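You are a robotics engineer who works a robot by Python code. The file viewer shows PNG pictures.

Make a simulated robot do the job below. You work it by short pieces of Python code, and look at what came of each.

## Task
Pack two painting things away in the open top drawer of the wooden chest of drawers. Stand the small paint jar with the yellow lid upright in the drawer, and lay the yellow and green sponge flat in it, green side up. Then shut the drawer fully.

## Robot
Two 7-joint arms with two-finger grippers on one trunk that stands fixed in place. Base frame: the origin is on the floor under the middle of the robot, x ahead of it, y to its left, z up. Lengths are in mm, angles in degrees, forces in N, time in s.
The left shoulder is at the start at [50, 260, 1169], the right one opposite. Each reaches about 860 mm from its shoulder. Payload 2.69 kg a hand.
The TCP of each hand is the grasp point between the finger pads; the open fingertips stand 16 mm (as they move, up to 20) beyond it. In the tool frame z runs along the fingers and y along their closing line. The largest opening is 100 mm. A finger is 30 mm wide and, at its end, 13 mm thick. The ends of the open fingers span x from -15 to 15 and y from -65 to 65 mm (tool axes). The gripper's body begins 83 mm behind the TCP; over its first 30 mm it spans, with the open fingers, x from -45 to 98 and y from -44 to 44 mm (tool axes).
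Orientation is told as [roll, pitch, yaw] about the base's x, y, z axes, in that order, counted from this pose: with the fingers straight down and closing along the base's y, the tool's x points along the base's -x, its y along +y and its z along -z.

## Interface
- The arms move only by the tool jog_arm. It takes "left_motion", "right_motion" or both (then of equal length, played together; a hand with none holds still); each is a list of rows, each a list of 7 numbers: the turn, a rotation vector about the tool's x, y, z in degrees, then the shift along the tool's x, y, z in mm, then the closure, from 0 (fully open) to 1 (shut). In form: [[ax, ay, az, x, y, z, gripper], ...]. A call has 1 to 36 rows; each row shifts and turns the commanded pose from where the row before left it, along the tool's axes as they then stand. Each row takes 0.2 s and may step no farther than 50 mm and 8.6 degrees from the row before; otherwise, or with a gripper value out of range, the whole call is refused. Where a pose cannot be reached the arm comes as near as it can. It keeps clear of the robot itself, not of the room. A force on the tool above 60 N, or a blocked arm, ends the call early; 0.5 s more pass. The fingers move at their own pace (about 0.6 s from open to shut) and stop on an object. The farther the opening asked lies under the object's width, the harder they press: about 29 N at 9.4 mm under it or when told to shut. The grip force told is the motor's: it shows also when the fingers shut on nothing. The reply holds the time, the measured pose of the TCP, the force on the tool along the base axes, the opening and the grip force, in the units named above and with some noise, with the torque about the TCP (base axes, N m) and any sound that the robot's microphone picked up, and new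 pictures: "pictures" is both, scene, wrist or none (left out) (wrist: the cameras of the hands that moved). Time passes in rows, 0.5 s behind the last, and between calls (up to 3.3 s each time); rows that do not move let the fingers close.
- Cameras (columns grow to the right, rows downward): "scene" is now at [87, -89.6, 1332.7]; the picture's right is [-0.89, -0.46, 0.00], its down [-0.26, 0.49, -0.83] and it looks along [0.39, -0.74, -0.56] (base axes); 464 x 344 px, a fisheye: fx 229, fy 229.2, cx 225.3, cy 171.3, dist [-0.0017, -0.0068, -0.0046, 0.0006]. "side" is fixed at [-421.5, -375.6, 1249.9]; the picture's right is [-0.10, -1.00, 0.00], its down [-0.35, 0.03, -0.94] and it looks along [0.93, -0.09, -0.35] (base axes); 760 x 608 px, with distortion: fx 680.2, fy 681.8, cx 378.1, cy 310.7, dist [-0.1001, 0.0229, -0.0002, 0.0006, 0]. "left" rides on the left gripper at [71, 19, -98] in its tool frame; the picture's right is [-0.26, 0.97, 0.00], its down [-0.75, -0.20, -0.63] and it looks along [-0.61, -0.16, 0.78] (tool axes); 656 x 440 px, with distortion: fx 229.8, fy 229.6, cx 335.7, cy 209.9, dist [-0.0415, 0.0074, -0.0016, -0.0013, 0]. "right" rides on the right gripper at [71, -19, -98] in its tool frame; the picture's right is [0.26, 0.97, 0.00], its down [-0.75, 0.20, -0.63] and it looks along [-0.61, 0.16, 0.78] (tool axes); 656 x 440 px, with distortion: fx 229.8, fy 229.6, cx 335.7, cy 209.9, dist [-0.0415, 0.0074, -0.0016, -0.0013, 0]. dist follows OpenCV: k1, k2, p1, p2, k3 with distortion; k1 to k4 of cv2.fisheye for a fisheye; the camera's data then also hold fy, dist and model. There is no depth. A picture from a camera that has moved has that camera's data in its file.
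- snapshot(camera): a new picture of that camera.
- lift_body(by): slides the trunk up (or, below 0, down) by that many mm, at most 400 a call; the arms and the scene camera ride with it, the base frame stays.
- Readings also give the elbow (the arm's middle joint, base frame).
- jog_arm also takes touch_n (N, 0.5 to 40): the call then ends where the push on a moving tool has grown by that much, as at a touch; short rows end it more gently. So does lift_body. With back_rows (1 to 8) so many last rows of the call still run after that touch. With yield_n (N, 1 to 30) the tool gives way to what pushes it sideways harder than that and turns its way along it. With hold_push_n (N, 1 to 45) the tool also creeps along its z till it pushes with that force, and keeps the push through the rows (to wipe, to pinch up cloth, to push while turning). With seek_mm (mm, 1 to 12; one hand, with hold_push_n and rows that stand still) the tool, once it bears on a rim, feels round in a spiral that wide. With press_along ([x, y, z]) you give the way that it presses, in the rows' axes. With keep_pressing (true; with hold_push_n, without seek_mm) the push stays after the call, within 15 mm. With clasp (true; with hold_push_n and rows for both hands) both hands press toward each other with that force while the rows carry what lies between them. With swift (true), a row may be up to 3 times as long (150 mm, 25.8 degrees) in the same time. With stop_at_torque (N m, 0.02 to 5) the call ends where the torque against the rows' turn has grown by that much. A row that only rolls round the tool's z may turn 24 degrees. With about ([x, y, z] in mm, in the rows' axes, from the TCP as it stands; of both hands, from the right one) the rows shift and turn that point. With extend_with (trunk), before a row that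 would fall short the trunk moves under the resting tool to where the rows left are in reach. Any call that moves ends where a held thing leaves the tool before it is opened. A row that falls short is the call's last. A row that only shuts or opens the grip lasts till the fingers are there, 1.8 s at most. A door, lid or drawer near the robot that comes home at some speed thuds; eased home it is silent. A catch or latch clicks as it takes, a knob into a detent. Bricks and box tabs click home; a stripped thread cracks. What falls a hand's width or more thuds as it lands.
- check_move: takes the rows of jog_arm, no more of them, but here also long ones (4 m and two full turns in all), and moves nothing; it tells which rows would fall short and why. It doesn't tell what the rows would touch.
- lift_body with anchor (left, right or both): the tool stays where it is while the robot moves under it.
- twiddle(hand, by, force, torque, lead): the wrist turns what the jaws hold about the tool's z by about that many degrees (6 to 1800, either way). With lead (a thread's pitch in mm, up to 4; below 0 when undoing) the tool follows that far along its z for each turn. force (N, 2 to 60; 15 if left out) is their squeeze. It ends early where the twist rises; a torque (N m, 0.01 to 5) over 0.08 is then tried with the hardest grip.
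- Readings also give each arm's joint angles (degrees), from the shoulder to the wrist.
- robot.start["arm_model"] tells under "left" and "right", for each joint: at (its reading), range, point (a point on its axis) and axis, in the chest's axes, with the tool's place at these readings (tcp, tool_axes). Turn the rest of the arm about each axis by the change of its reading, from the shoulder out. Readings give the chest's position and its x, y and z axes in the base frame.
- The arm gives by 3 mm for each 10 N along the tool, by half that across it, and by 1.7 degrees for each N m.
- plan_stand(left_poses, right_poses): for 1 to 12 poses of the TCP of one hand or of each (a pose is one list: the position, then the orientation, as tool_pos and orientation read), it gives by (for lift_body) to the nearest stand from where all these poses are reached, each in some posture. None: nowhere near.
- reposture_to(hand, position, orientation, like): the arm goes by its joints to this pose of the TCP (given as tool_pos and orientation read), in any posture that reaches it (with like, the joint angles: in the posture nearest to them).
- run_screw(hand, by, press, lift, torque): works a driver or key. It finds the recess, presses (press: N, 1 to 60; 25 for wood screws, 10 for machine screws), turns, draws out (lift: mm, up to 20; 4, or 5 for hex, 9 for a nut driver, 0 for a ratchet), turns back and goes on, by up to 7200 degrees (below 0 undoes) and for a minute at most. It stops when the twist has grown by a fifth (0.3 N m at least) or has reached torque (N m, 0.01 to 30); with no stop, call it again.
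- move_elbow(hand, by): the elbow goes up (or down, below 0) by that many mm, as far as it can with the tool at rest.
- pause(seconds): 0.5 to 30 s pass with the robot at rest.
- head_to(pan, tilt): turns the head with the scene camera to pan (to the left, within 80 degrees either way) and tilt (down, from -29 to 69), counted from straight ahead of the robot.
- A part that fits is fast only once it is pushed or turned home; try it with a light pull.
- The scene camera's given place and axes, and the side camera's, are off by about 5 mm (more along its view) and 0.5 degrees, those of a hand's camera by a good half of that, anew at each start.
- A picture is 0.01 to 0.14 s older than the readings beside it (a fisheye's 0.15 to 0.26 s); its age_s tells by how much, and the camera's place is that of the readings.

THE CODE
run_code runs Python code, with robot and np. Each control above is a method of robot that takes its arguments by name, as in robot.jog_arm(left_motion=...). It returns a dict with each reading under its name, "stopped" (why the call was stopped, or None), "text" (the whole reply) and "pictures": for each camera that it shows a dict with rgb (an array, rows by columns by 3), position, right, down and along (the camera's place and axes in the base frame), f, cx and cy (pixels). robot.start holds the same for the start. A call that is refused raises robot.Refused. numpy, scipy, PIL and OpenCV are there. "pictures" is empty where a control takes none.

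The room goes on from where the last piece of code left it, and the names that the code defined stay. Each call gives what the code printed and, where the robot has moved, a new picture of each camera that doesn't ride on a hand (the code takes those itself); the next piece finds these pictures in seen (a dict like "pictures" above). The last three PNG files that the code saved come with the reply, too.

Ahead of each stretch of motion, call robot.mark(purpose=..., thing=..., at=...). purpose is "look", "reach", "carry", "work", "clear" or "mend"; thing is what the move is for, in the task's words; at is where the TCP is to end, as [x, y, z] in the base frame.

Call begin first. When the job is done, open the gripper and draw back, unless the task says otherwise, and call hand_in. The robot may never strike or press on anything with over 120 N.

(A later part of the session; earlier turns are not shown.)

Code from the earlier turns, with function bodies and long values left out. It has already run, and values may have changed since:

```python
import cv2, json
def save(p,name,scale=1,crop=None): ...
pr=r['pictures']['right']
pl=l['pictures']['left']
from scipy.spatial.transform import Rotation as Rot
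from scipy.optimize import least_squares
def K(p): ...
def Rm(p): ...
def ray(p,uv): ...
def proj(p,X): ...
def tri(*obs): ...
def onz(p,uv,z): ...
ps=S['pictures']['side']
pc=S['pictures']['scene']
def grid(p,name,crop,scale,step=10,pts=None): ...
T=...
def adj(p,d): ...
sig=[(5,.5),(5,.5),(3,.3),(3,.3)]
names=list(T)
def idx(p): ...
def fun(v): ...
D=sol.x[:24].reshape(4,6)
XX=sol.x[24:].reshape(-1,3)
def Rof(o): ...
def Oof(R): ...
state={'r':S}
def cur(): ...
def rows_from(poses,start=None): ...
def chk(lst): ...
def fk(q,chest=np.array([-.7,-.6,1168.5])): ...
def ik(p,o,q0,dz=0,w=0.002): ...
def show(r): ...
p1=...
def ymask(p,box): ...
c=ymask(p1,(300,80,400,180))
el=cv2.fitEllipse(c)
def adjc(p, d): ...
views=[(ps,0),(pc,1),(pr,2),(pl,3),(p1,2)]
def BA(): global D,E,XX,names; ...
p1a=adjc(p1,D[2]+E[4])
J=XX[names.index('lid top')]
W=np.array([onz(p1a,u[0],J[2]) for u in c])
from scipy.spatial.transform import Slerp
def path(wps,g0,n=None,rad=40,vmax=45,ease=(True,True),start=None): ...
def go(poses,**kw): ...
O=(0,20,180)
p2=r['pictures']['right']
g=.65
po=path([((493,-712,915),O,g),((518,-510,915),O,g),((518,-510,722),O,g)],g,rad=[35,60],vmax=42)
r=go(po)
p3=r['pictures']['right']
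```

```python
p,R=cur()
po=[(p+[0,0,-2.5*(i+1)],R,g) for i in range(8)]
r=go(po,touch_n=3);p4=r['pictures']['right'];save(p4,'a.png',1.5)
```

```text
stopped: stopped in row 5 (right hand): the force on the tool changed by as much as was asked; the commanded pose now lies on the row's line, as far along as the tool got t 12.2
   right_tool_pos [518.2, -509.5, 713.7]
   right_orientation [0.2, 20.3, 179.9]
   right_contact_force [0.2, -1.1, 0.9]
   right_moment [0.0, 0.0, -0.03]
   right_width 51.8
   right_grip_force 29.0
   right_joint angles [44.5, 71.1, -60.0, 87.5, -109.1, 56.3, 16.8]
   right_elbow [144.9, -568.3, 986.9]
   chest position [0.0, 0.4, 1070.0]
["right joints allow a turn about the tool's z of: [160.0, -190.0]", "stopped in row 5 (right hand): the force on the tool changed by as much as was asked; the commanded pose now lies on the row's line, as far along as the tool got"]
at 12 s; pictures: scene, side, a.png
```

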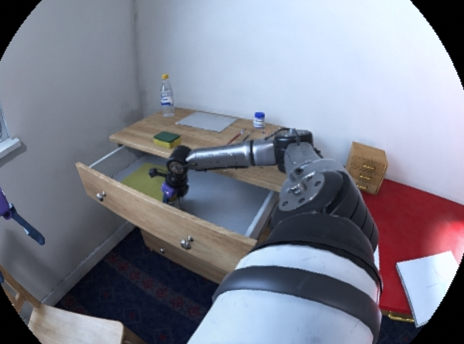

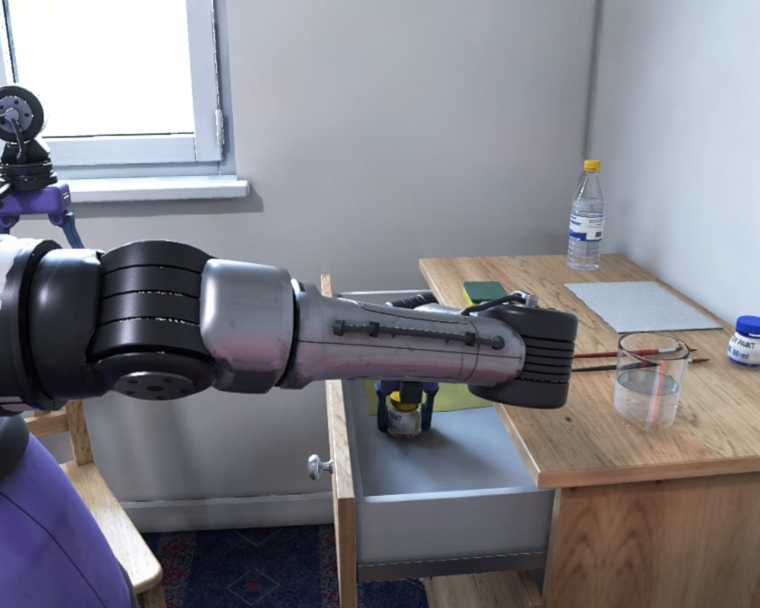

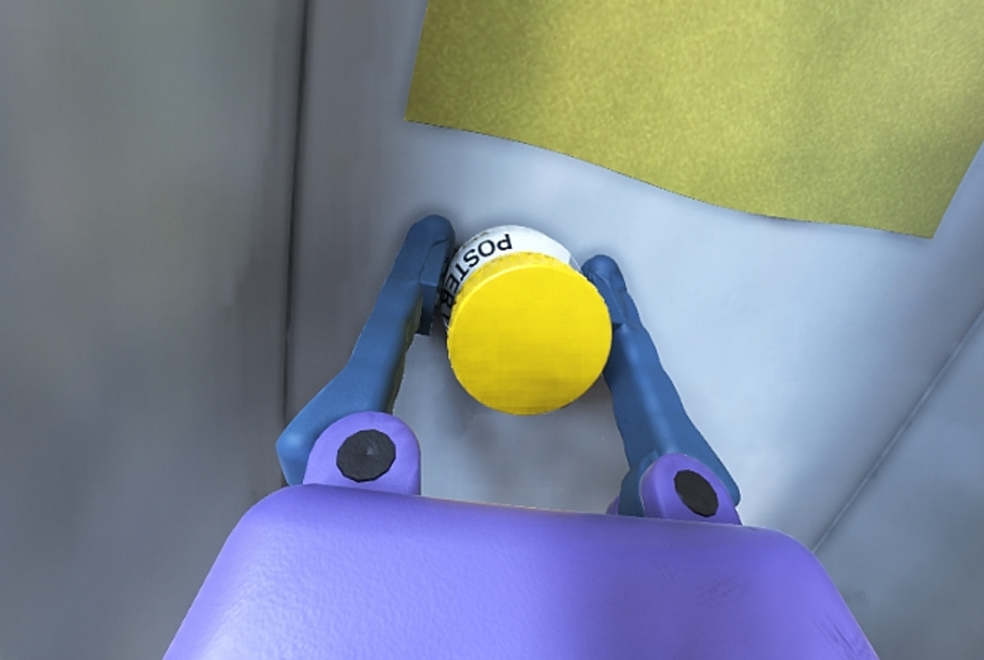

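```python
p,R=cur()
robot.mark(purpose='clear',thing='small paint jar with the yellow lid',at=p.tolist())
r=robot.jog_arm(right_motion=[[0,0,0,0,0,0,.18]]);show(r)
assert r['right_width']>70
OS=(0,35,176.6)
po=path([((516,-510,790),(0,21,180),.18),((530,-512,918),(0,29,179),.12),((605,-662.5,917),OS,.05)],.18,rad=[20,55],vmax=45)
print(np.round([x[0] for x in po]));c_=robot.check_move(right_motion=rows_from(po))['text'];print(c_)
assert 'every row' in c_
robot.mark(purpose='reach',thing='yellow and green sponge',at=[639,-664.6,868])
r=go(po);p5=r['pictures']['right'];p5a=adjc(p5,D[2])
SP=np.array([XX[names.index(k)] for k in names if k.startswith('sp ')])
grid(p5a,'a.png',(0,0,656,440),2,step=20,pts=SP)
```

```text
stopped: None t 12.7
   right_tool_pos [518.2, -509.4, 713.7]
   right_orientation [0.2, 20.3, 179.9]
   right_contact_force [-0.3, -0.9, 0.2]
   right_mean force [-0.15, -0.27, -0.05]
   right_moment [0.02, -0.01, 0.0]
   right_width 81.4
   right_grip_force 0.0
   right_joint angles [44.5, 71.1, -60.0, 87.5, -109.1, 56.3, 16.8]
   right_elbow [144.9, -568.3, 986.9]
   chest position [0.0, 0.4, 1070.0]
[[ 518. -509.  725.]
 [ 517. -510.  751.]
 [ 517. -510.  792.]
 [ 521. -511.  835.]
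 [ 526. -512.  878.]
 [ 540. -533.  911.]
 [ 559. -571.  918.]
 [ 579. -609.  917.]
 [ 593. -638.  917.]
 [ 602. -656.  917.]
 [ 605. -662.  917.]]
every row is in reach
stopped: None t 15.4
   right_tool_pos [607.5, -663.4, 916.1]
   right_orientation [-0.1, 35.0, 176.6]
   right_contact_force [0.2, 1.0, 0.1]
   right_moment [0.01, 0.04, 0.02]
   right_width 93.1
   right_grip_force 0.0
   right_joint angles [65.9, 65.6, -45.4, 56.3, -103.3, 68.4, -12.8]
   right_elbow [193.8, -556.6, 1023.2]
   chest position [0.0, 0.4, 1070.0]
["right joints allow a turn about the tool's z of: [180.0, -160.0]"]
at 15 s; pictures: scene, side, a.png
```

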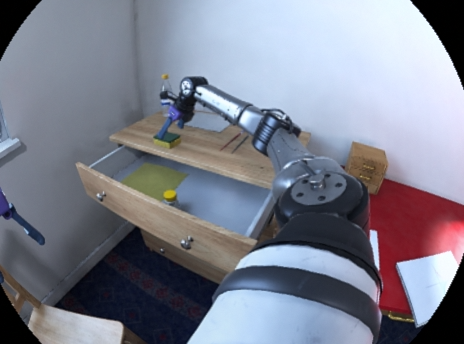

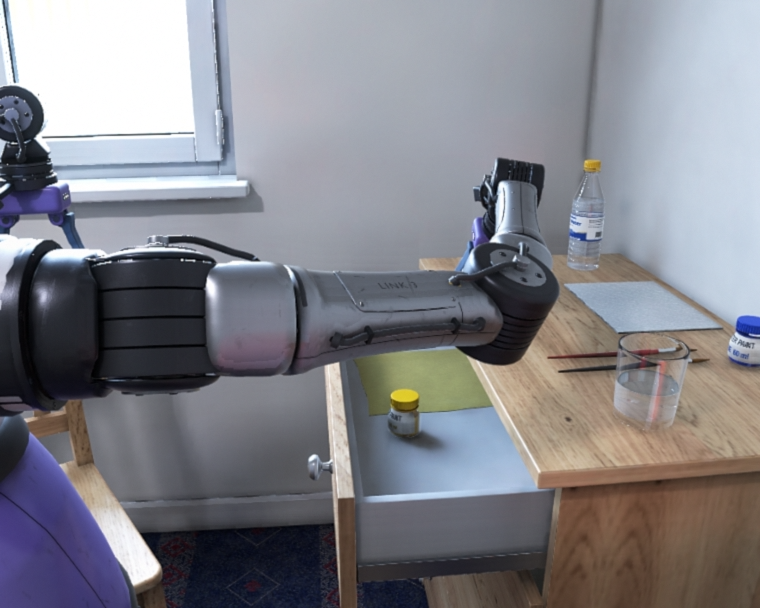

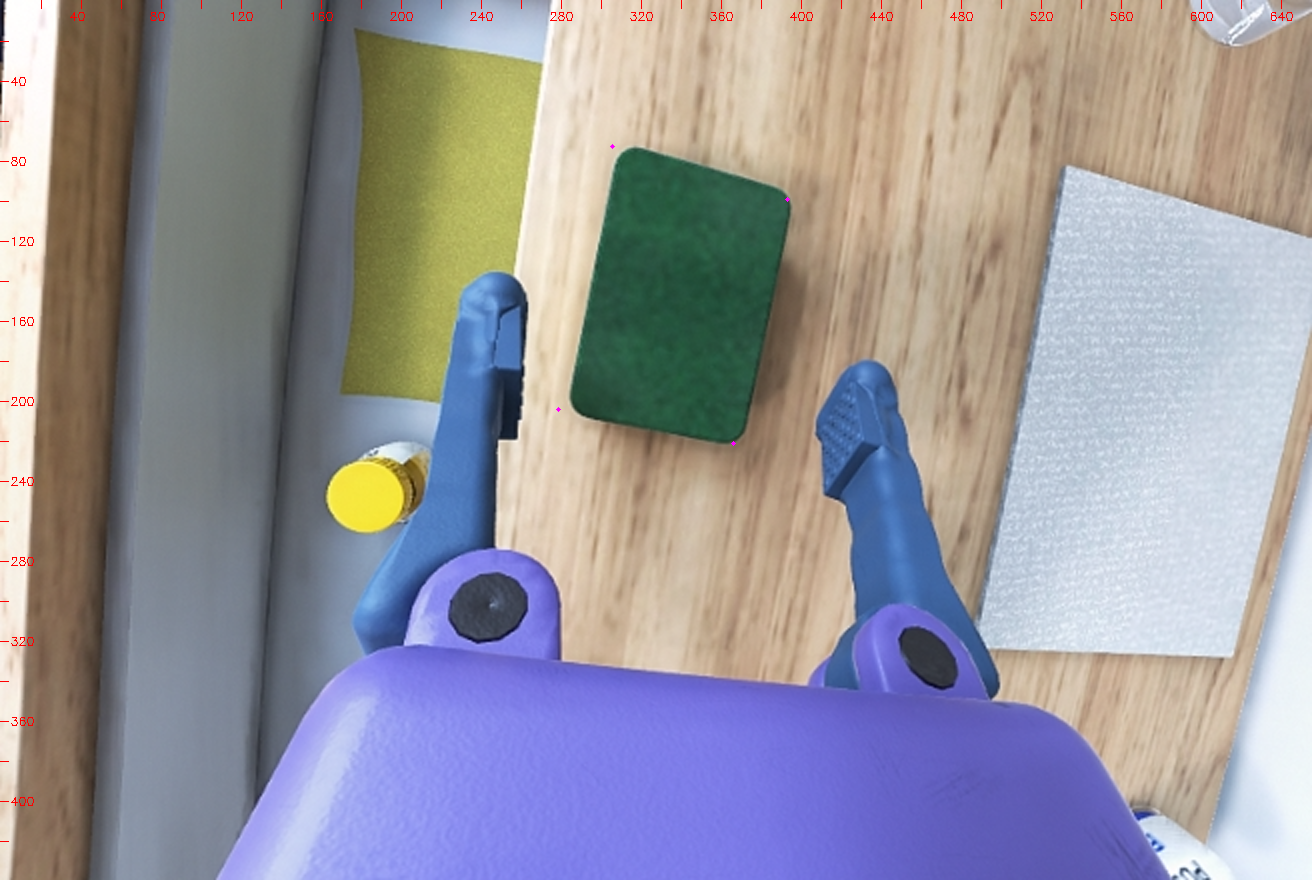

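```python
def gmask(p):
    h=cv2.cvtColor(p['rgb'],cv2.COLOR_RGB2HSV);m=((h[...,0]>55)&(h[...,0]<95)&(h[...,1]>80)).astype(np.uint8)
    return max(cv2.findContours(m,cv2.RETR_EXTERNAL,cv2.CHAIN_APPROX_NONE)[0],key=cv2.contourArea)
W=np.array([onz(p5a,u[0],876) for u in gmask(p5)]);print(cv2.minAreaRect(W[:,:2].astype(np.float32)))
rr=robot.snapshot(camera='right');print(rr.get('right_tool_pos'),rr.get('time'));p5b=adjc(rr['pictures']['right'],D[2])
W=np.array([onz(p5b,u[0],876) for u in gmask(p5b)]);print(cv2.minAreaRect(W[:,:2].astype(np.float32)))
print(onz(p5a,(532.5,82.5),846.5),onz(p5a,(182,247),751))
```

```text
((641.7391967773438, -667.1878662109375), (64.70178985595703, 94.9837646484375), 87.16217803955078)
None None
((641.7911987304688, -667.2215576171875), (64.75114440917969, 94.90449523925781), 87.19750213623047)
[ 746.3 -846.9  846.5] [ 519.4 -512.   751. ]
at 15 s; pictures: none, as the robot has not moved
```

```python
OS=(0,35,177.1)
po=path([((637,-666.3,870),OS,.1)],.05,vmax=20)
po+=[(po[-1][0],po[-1][1],g_) for g_ in(.28,.42,.42)]
r=go(po);p6=r['pictures']['right'];save(p6,'a.png',2)
```

```text
stopped: None t 18.3
   right_tool_pos [634.1, -667.5, 872.5]
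   right_orientation [0.0, 35.0, 177.2]
   right_contact_force [-0.6, 0.0, 4.0]
   right_mean force [-1.08, 0.52, 3.37]
   right_moment [0.0, 0.01, 0.02]
   right_width 59.3
   right_grip_force 3.2
   right_joint angles [66.6, 58.4, -46.3, 44.2, -104.1, 63.9, -19.6]
   right_elbow [225.9, -533.7, 1009.6]
   chest position [-0.4, 0.7, 1070.0]
["right joints allow a turn about the tool's z of: [190.0, -150.0]"]
at 18 s; pictures: scene, side, a.png
```

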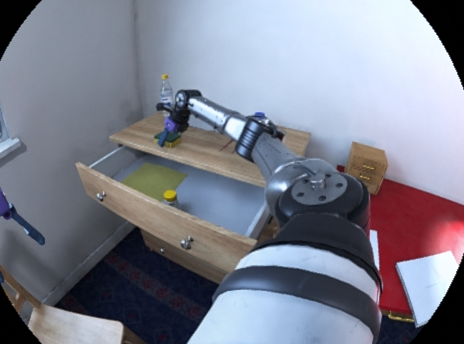

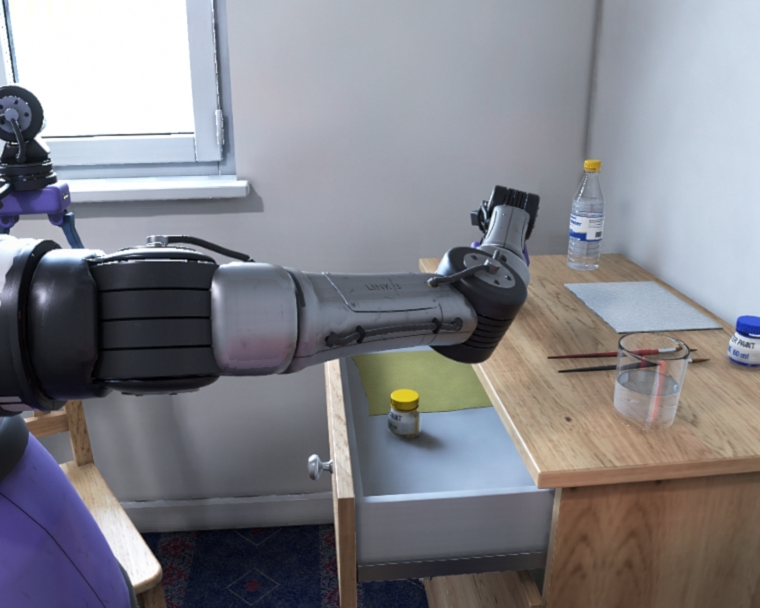

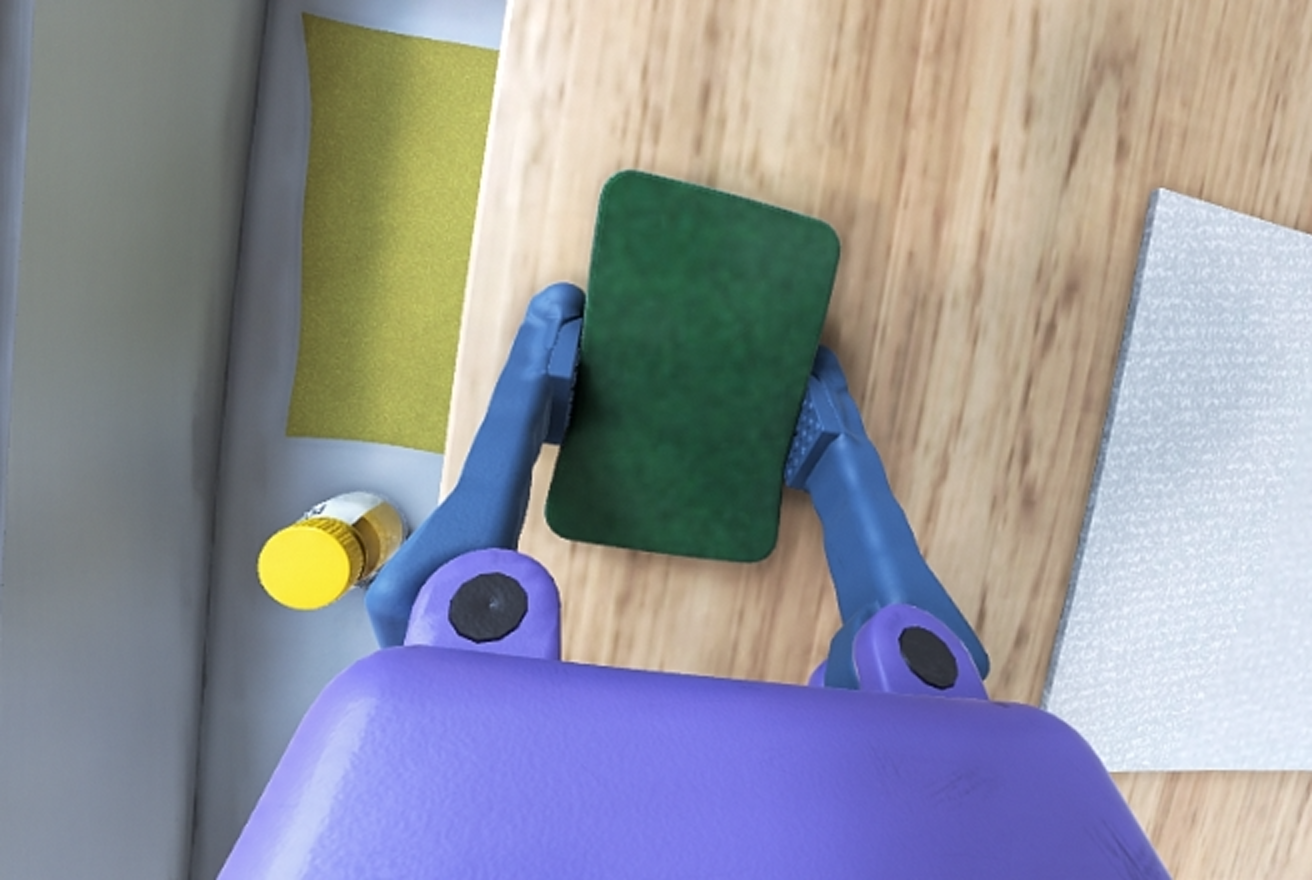

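```python
g=.48;OD=(0,35,179.5)
p,R=cur()
po=[(p,R,g)]+path([((625,-663,912),OS,g),((430,-510,905),OD,g),((405,-510,800),OD,g),((405,-510,725),OD,g)],g,rad=[30,50,30],vmax=42)
print(np.round([x[0] for x in po]));c_=robot.check_move(right_motion=rows_from(po))['text'];print(c_)
assert 'every row' in c_
robot.mark(purpose='carry',thing='yellow and green sponge',at=[405,-510,715])
r=go(po);p7=r['pictures']['right'];save(p7,'a.png',2)
s_=robot.snapshot(camera='side')['pictures']['side'];grid(s_,'b.png',(300,340,560,520),4)
```

```text
[[ 634. -668.  872.]
 [ 632. -666.  883.]
 [ 622. -660.  903.]
 [ 594. -638.  911.]
 [ 562. -614.  910.]
 [ 530. -589.  909.]
 [ 499. -564.  907.]
 [ 467. -539.  906.]
 [ 437. -518.  893.]
 [ 419. -510.  859.]
 [ 410. -510.  820.]
 [ 405. -510.  780.]
 [ 405. -510.  750.]
 [ 405. -510.  732.]
 [ 405. -510.  725.]]
every row is in reach
stopped: None t 22.1
   right_tool_pos [405.0, -507.9, 724.8]
   right_orientation [-0.2, 34.9, 179.2]
   right_contact_force [0.5, 1.1, -0.7]
   right_moment [0.0, -0.03, -0.02]
   right_width 53.5
   right_grip_force 4.2
   right_joint angles [38.7, 95.8, -76.4, 114.3, -135.4, 25.2, 50.3]
   right_elbow [43.6, -589.9, 1086.4]
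   chest position [0.0, 0.4, 1069.9]
["right joints allow a turn about the tool's z of: [120.0, -260.0]"]
at 22 s; pictures: scene, side, a.png, b.png
```

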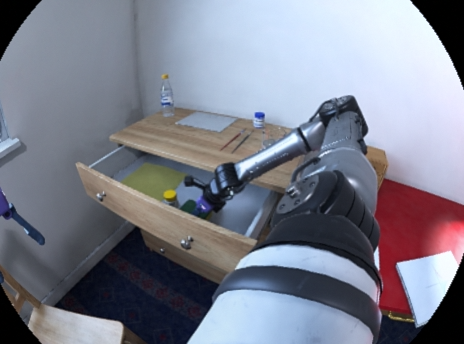

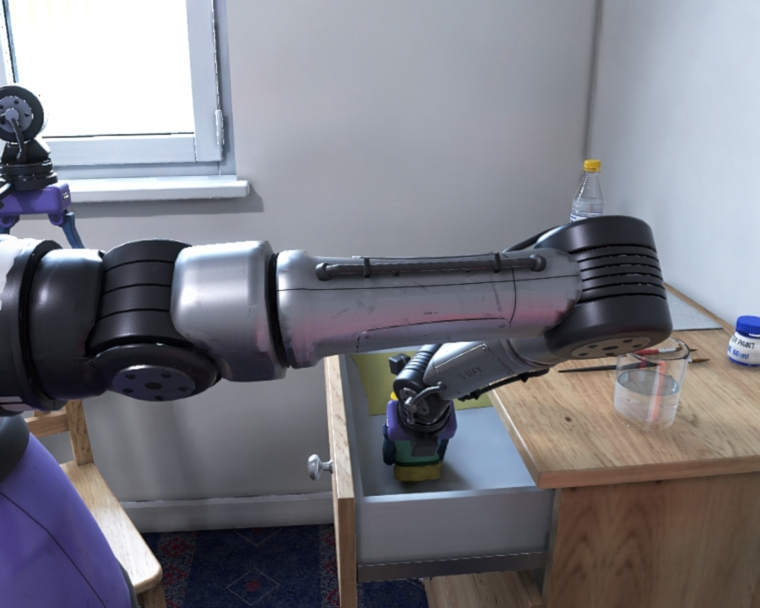

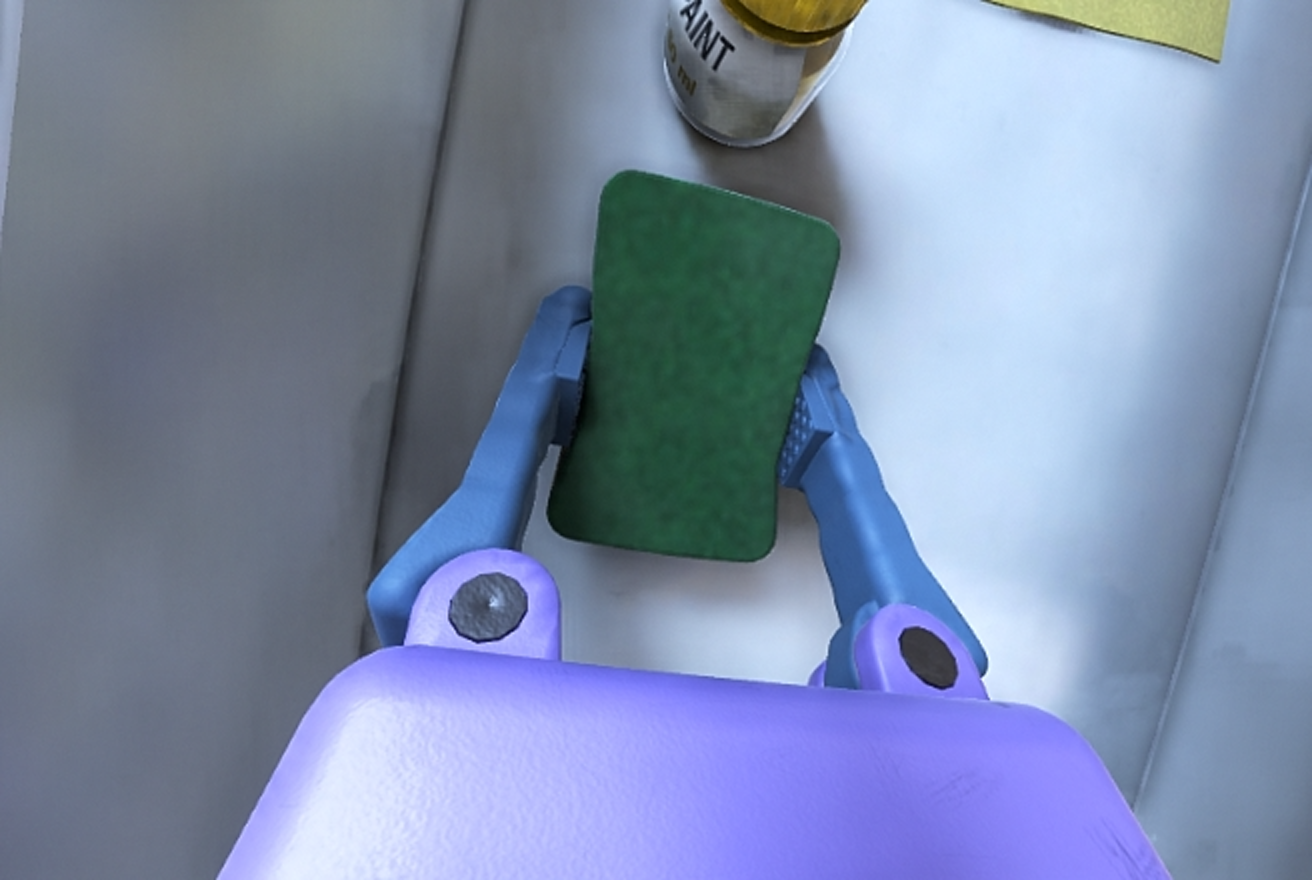

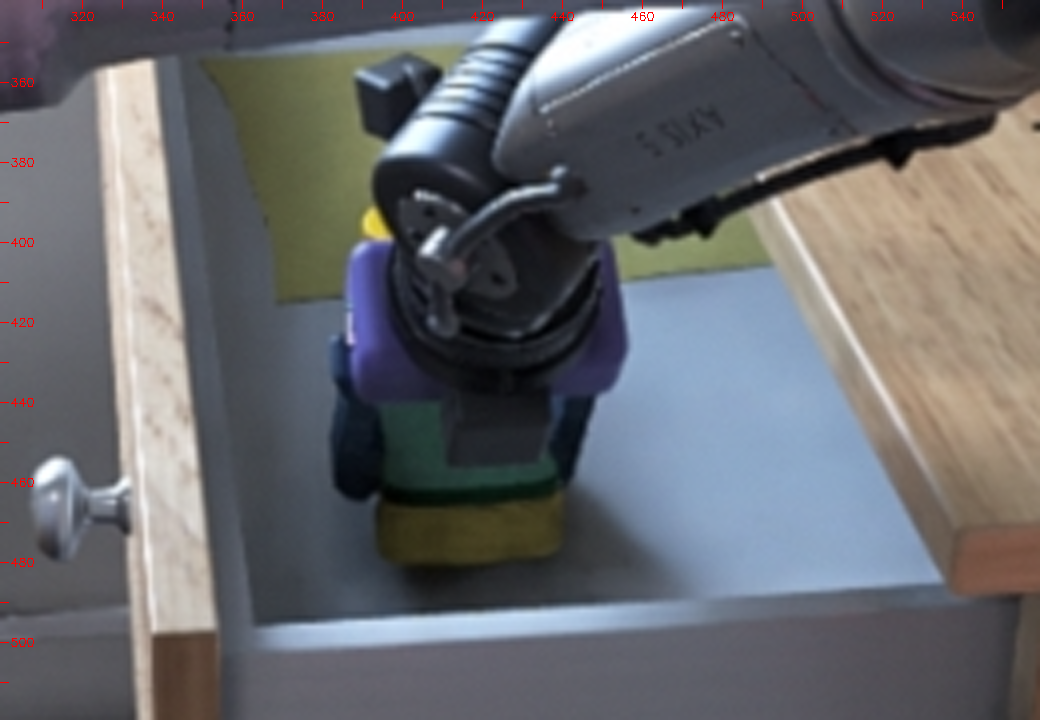

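```python
p,R=cur()
po=[(p+[0,0,-d],R,g) for d in(3.5,6.5,8.5,10)]
r=go(po,touch_n=3);save(r['pictures']['right'],'a.png',1.5)
OP=(0,50,118)
print(chk([((400,-508,790),OD),((425,-500,878),(0,38,168)),((520,-338,868),(0,46,130)),((530,-350,765),OP),((530,-600,765),OP),((520,-500,800),OP)]))
q=np.array(r['right_joint angles'],float)
for s in [((425,-500,878),(0,38,168)),((520,-338,868),(0,46,130)),((530,-350,765),OP),((530,-580,765),OP)]:
    q,e,P=ik(np.array(s[0]),s[1],q,dz=-100,w=.02);print(q.round(0),round(e,1),P[3].round(0),P[5].round(0))
ps2=adjc(ps,D[0]+E[0])
print('front near top',onz(ps2,(337.5,497),816.7),onz(ps2,(353.5,496.5),816.7),'top corner',onz(ps2,(538.5,471.5),845.5))
def onx(p,uv,x):
    o,d=ray(p,uv);return (o+d*(x-o[0])/d[0]).round(1)
print('carcass front',onx(ps2,(560.5,492),168),onx(ps2,(547,600),168),onx(ps2,(554.5,492),186))
```

```text
stopped: None t 23.2
   right_tool_pos [405.9, -507.5, 713.9]
   right_orientation [-0.2, 34.9, 179.2]
   right_contact_force [0.0, 0.4, -0.6]
   right_moment [0.04, -0.02, 0.02]
   right_width 53.5
   right_grip_force 4.3
   right_joint angles [38.3, 94.6, -77.2, 113.0, -137.6, 24.4, 51.9]
   right_elbow [47.3, -589.1, 1076.2]
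   chest position [0.0, 0.4, 1069.9]
["right joints allow a turn about the tool's z of: [120.0, -230.0]"]
every row is in reach
[  48.  104.  -60.  126. -119.   48.   51.] 0.0 [  11. -586. 1116.] [ 302. -474. 1040.]
[  63.   49.  -68.  115. -151.  111.  100.] 0.0 [ 259. -497.  971.] [ 425. -225. 1010.]
[  55.   42.  -75.  101. -162.  109.  112.] 0.0 [ 265. -467.  926.] [ 456. -211.  897.]
[  53.   67.  -72.   93. -156.   78.  100.] 0.0 [ 171. -557.  986.] [ 456. -441.  897.]
front near top [ 170.3 -393.   816.7] [ 169.6 -409.7  816.7] top corner [ 151.8 -600.6  845.5]
carcass front [ 168.  -634.5  805.6] [ 168.  -635.2  651.9] [ 186.  -635.3  792.8]
at 23 s; pictures: scene, side, a.png
```

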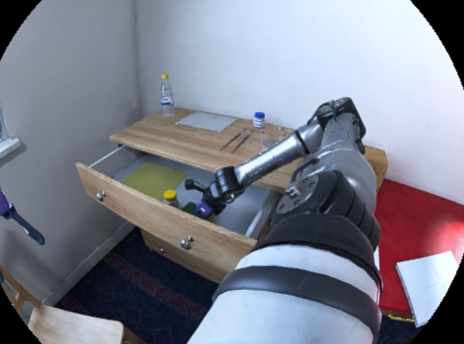

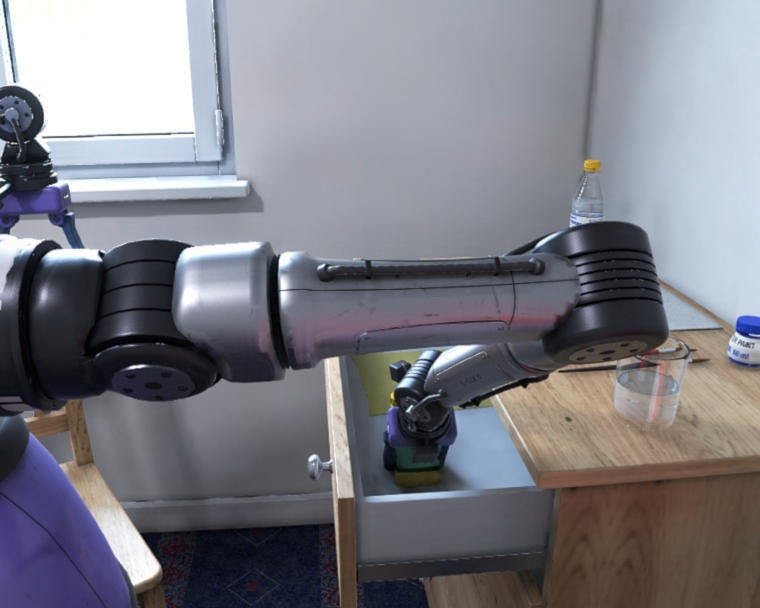

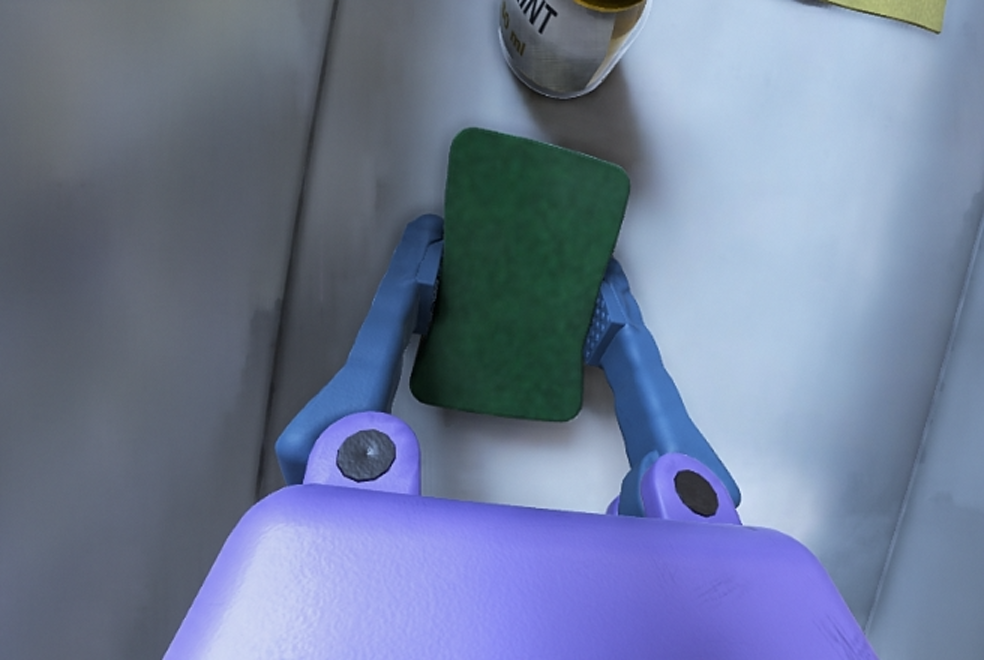

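```python
OP0=(0,44,124);OP1=(0,52,110)
wp=[((398,-508,785),OD,.16),((415,-500,872),(0,37,170),.3),((515,-338,866),(0,42,134),.9),((530,-354,770),OP0,1.)]
po=path(wp,.16,rad=[20,40,40],vmax=45)
po2=path([((530,-585,770),OP1,1.)],1.,vmax=16,start=po[-1][:2])
q=np.array(state['r']['right_joint angles'],float)
for x in po+po2[::3]:
    q,e,P=ik(x[0],Oof(x[1]),q,dz=-98.6,w=.02);print(x[0].round(0),Oof(x[1]).round(0),round(x[2],2),q.round(0),P[3].round(0),P[5].round(0))
print(len(po),len(po2),robot.check_move(right_motion=rows_from(po+po2))['text'])
```

```text
[ 405. -508.  726.] [ -0.  35. 179.] 0.16 [  39.   96.  -76.  115. -136.   25.   50.] [  44. -591. 1085.] [ 287. -507.  894.]
[ 402. -508.  752.] [ -0.  35. 179.] 0.16 [  39.   99.  -74.  117. -130.   27.   46.] [  32. -589. 1100.] [ 284. -507.  920.]
[ 400. -507.  794.] [  0.  35. 179.] 0.17 [  40.  104.  -69.  121. -122.   30.   42.] [  16. -586. 1120.] [ 282. -504.  961.]
[ 408. -503.  838.] [  0.  36. 174.] 0.24 [  43.  105.  -64.  125. -119.   38.   46.] [   7. -584. 1127.] [ 288. -490. 1003.]
[ 424. -485.  867.] [  0.  37. 167.] 0.35 [  47.  101.  -59.  128. -123.   50.   56.] [  21. -587. 1111.] [ 303. -457. 1030.]
[ 444. -453.  870.] [  0.  38. 160.] 0.47 [  49.   91.  -57.  129. -131.   66.   69.] [  64. -591. 1071.] [ 325. -408. 1031.]
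[ 465. -419.  869.] [  1.  40. 152.] 0.6 [  52.   78.  -57.  128. -137.   82.   78.] [ 121. -580. 1027.] [ 351. -356. 1027.]
[ 486. -384.  868.] [  0.  41. 145.] 0.73 [  55.   66.  -59.  125. -143.   95.   86.] [ 179. -555.  992.] [ 379. -306. 1023.]
[ 506. -354.  862.] [  0.  42. 137.] 0.86 [  57.   55.  -62.  120. -148.  105.   93.] [ 226. -521.  968.] [ 407. -260. 1016.]
[ 521. -344.  830.] [  0.  43. 130.] 0.94 [  56.   49.  -64.  113. -153.  107.   98.] [ 245. -497.  948.] [ 431. -238.  980.]
[ 526. -349.  797.] [  0.  43. 127.] 0.97 [  54.   47.  -66.  109. -156.  105.  102.] [ 246. -490.  936.] [ 441. -237.  946.]
[ 529. -353.  777.] [  0.  44. 125.] 0.99 [  52.   46.  -67.  106. -158.  104.  103.] [ 246. -485.  928.] [ 448. -236.  925.]
[ 530. -354.  770.] [  0.  44. 124.] 1.0 [  52.   46.  -68.  104. -159.  104.  104.] [ 246. -483.  925.] [ 450. -236.  917.]
[ 530. -358.  770.] [  0.  44. 124.] 1.0 [  52.   46.  -67.  104. -159.  103.  104.] [ 245. -485.  926.] [ 451. -239.  917.]
[ 530. -397.  770.] [  0.  45. 122.] 1.0 [  51.   50.  -67.  103. -159.  101.  104.] [ 231. -501.  934.] [ 454. -272.  914.]
[ 530. -442.  770.] [  0.  47. 119.] 1.0 [  51.   54.  -66.  102. -159.   98.  104.] [ 216. -517.  943.] [ 459. -310.  910.]
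[ 530. -488.  770.] [  0.  49. 116.] 1.0 [  50.   58.  -66.   99. -159.   94.  103.] [ 202. -529.  952.] [ 463. -349.  905.]
[ 530. -534.  770.] [  0.  50. 113.] 1.0 [  50.   60.  -65.   95. -159.   91.  103.] [ 191. -538.  960.] [ 469. -389.  901.]
[ 530. -575.  770.] [  0.  52. 111.] 1.0 [  49.   62.  -65.   90. -160.   87.  102.] [ 184. -544.  966.] [ 474. -425.  897.]
13 18 every row is in reach
at 23 s; pictures: scene, side
```

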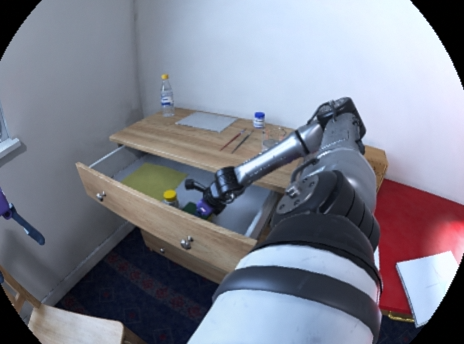

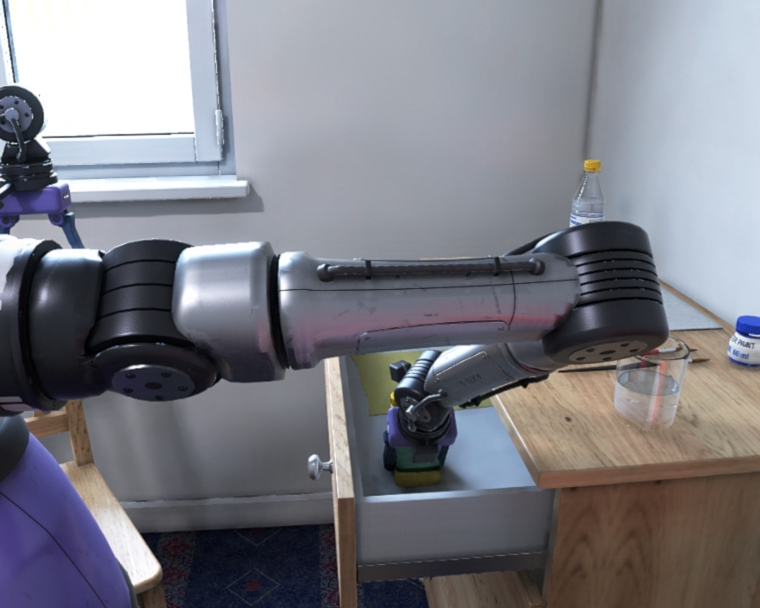

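```python
p,R=cur()
robot.mark(purpose='clear',thing='yellow and green sponge',at=p.tolist())
r=robot.jog_arm(right_motion=[[0,0,0,0,0,0,.14]]);show(r)
assert r['right_width']>78
wp[0]=((398,-508,785),OD,.14)
po=path(wp,.14,rad=[20,40,40],vmax=45)
robot.mark(purpose='reach',thing='top drawer',at=[530,-354,770])
r=go(po);p8=r['pictures']['right'];save(p8,'a.png',2)
```

```text
stopped: None t 24.0
   right_tool_pos [407.2, -508.7, 711.9]
   right_orientation [-0.1, 34.9, 179.2]
   right_contact_force [0.3, -0.2, 0.6]
   right_mean force [-0.13, 0.5, 0.78]
   right_moment [0.04, -0.01, -0.03]
   right_width 85.5
   right_grip_force 0.0
   right_joint angles [38.3, 94.5, -77.3, 112.9, -137.9, 24.4, 52.1]
   right_elbow [50.1, -592.1, 1076.2]
   chest position [0.0, 0.4, 1069.9]
stopped: None t 27.0
   right_tool_pos [530.6, -352.4, 771.3]
   right_orientation [0.2, 44.0, 124.3]
   right_contact_force [-0.4, -0.3, -0.8]
   right_moment [0.0, -0.01, 0.0]
   right_width 0.4
   right_grip_force 27.9
   right_joint angles [65.3, 47.9, -84.9, 104.9, -149.6, 99.8, 113.1]
   right_elbow [265.1, -491.3, 971.9]
   chest position [0.0, 0.4, 1069.5]
["right joints allow a turn about the tool's z of: [70.0, -310.0]"]
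at 27 s; pictures: scene, side, a.png
```

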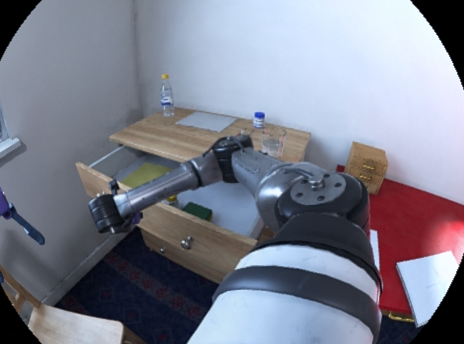

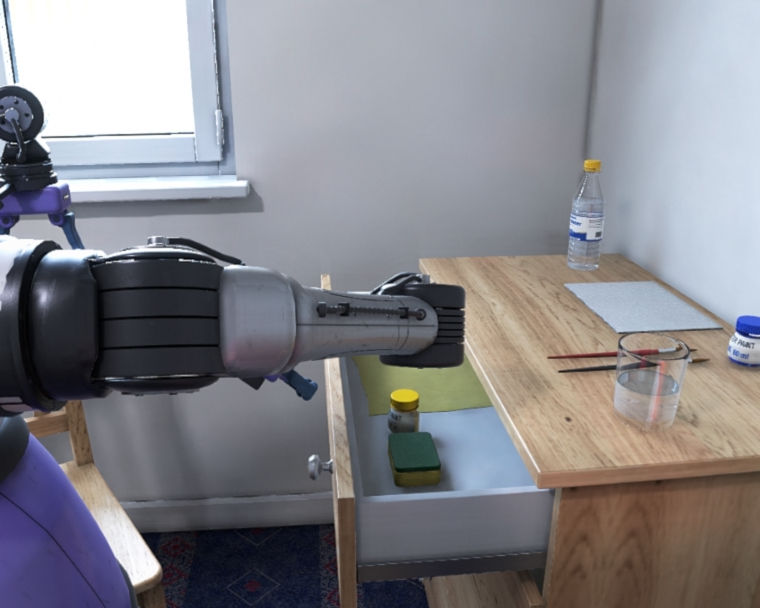

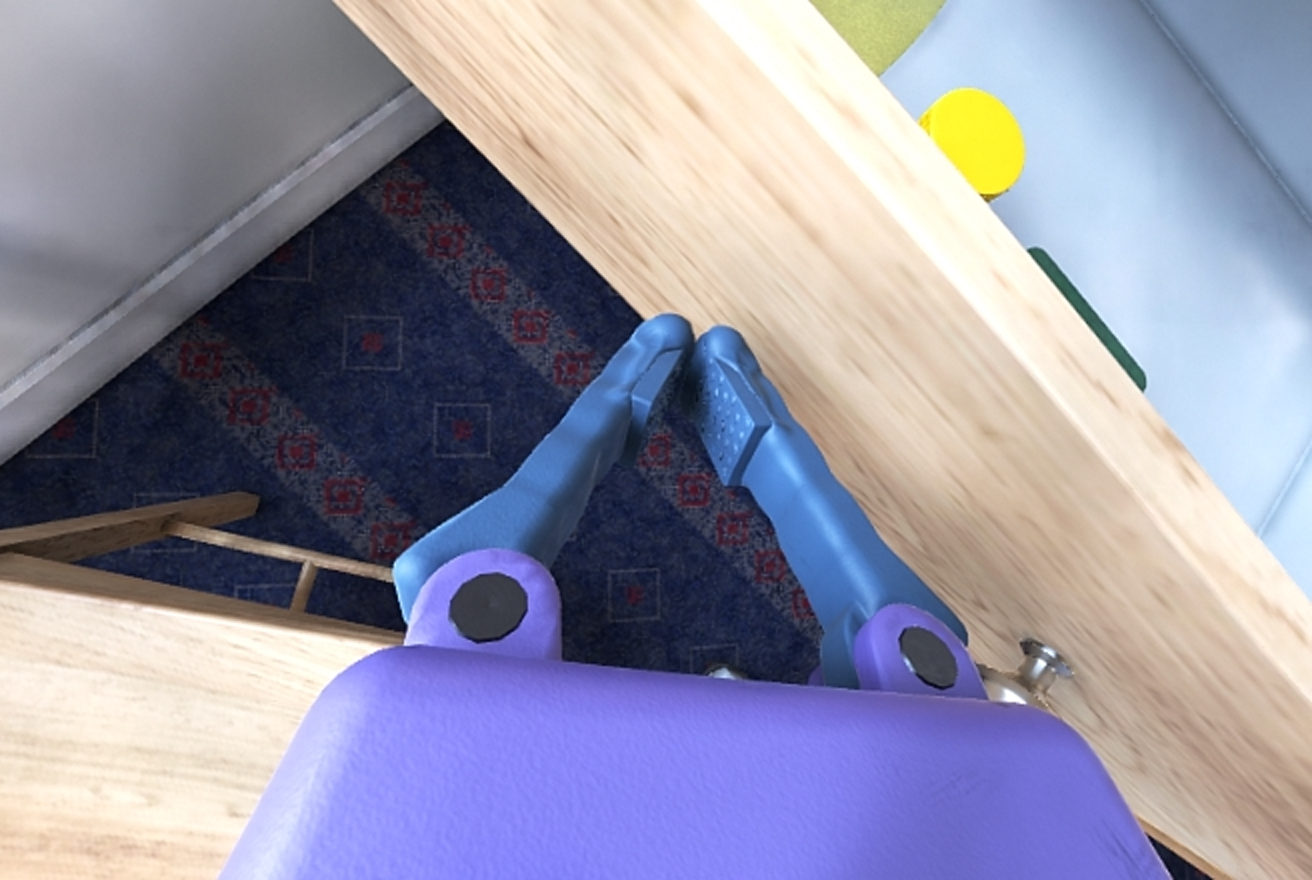

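```python
p,R=cur()
st=np.array([5,7,7,7,9,11,13,14,14,14,14,14,14,14,14,13,11,8,6,4.]);s=np.cumsum(st)/st.sum()
end=np.array([530,-565,770.]);sl=Slerp([0,1],Rot.from_matrix([R,Rof(OP1)]))
po=[(p+(end-p)*x,sl(min(x,1)).as_matrix(),1.) for x in s]
c_=robot.check_move(right_motion=rows_from(po))['text'];print(c_);assert 'every row' in c_
robot.mark(purpose='work',thing='top drawer',at=[530,-595,770])
r=go(po);p9=r['pictures']['right'];save(p9,'a.png',2)
```

```text
every row is in reach
stopped: None t 31.5
   right_tool_pos [530.6, -559.2, 770.7]
   right_orientation [-1.1, 51.7, 109.7]
   right_contact_force [2.0, 12.4, 1.4]
   right_moment [-0.02, 0.03, 0.0]
   right_width 0.4
   right_grip_force 27.1
   right_joint angles [63.4, 63.0, -84.2, 92.0, -153.9, 86.4, 110.1]
   right_elbow [202.3, -545.6, 993.9]
   chest position [0.2, 1.1, 1070.1]
["right joints allow a turn about the tool's z of: [70.0, -300.0]"]
at 31 s; pictures: scene, side, a.png
```

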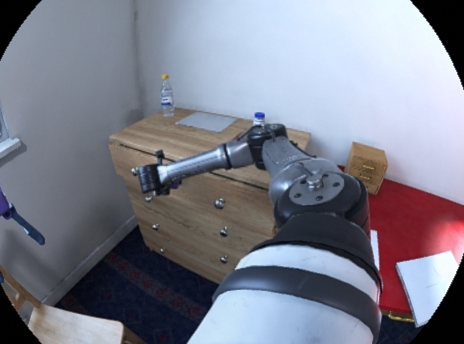

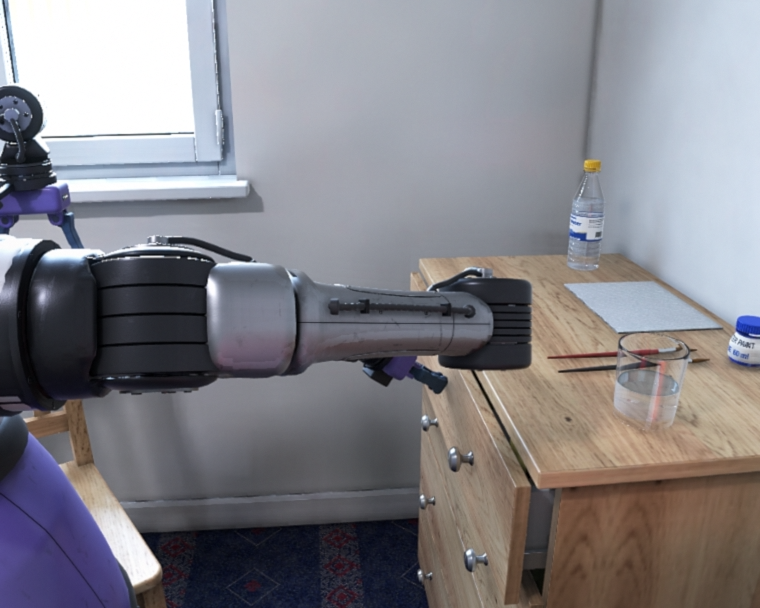

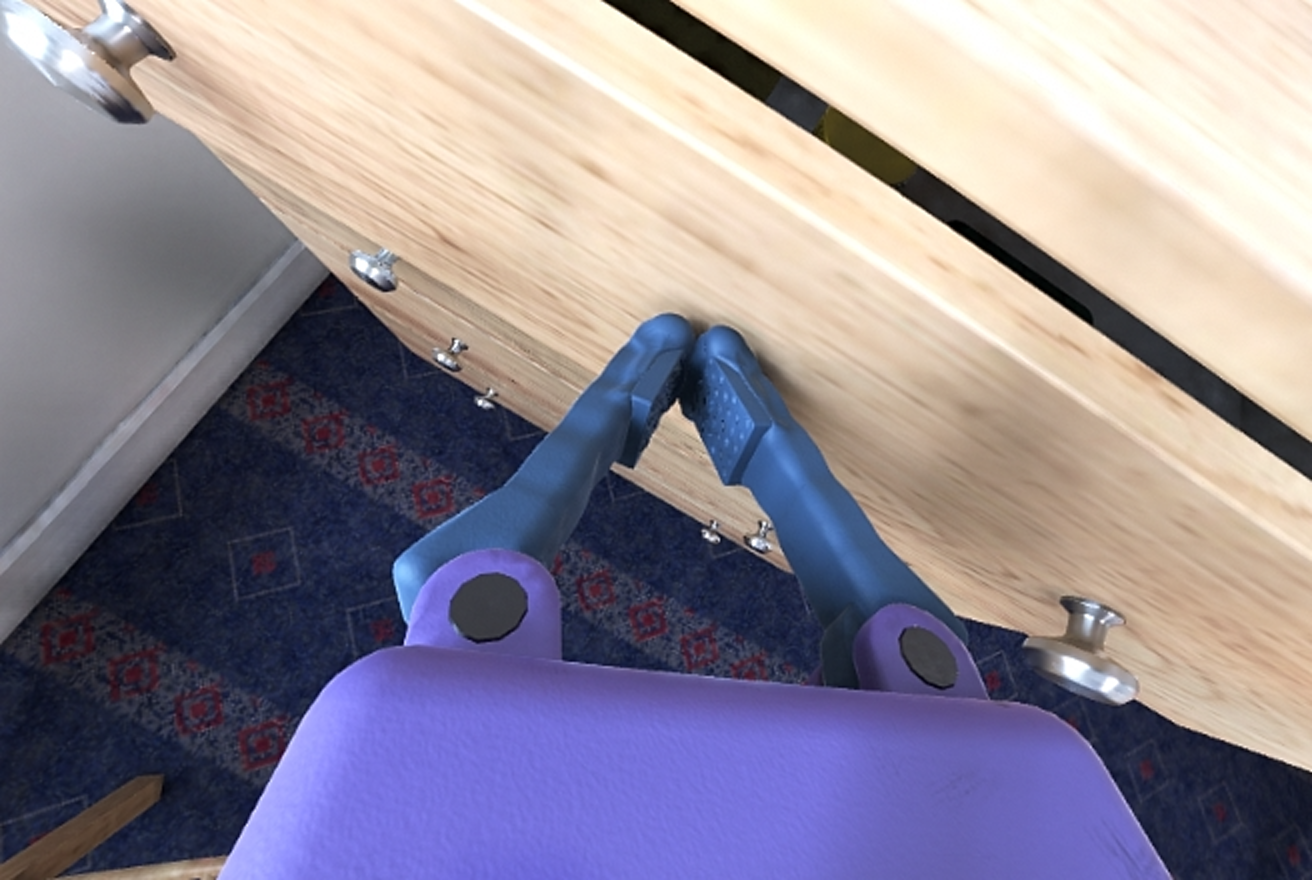

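```python
print(onx(ps2,(531,487),169))
p,R=cur()
po=[(p+[0,-d,0],R,1.) for d in np.cumsum([4,5,5,5,4,3,3,3,3,3,3,3])]
r=go(po,touch_n=12);p10=r['pictures']['right'];save(p10,'a.png',2)
s_=robot.snapshot(camera='side')['pictures']['side'];grid(s_,'b.png',(400,360,620,608),4)
```

```text
[ 169.  -600.8  814.3]
stopped: stopped in row 11 (right hand): the force on the tool changed by as much as was asked; the commanded pose now lies on the row's line, as far along as the tool got t 34.2
   right_tool_pos [529.9, -589.1, 769.6]
   right_orientation [-1.0, 51.3, 109.5]
   right_contact_force [0.7, 3.8, 0.4]
   right_moment [0.02, -0.02, 0.02]
   right_width 0.4
   right_grip_force 28.0
   right_joint angles [62.7, 65.4, -83.1, 89.7, -153.3, 82.3, 107.7]
   right_elbow [188.9, -553.7, 998.7]
   chest position [-0.0, 1.0, 1069.1]
["right joints allow a turn about the tool's z of: [70.0, -300.0]", 'heard: click', "stopped in row 11 (right hand): the force on the tool changed by as much as was asked; the commanded pose now lies on the row's line, as far along as the tool got"]
at 34 s; pictures: scene, side, a.png, b.png
```

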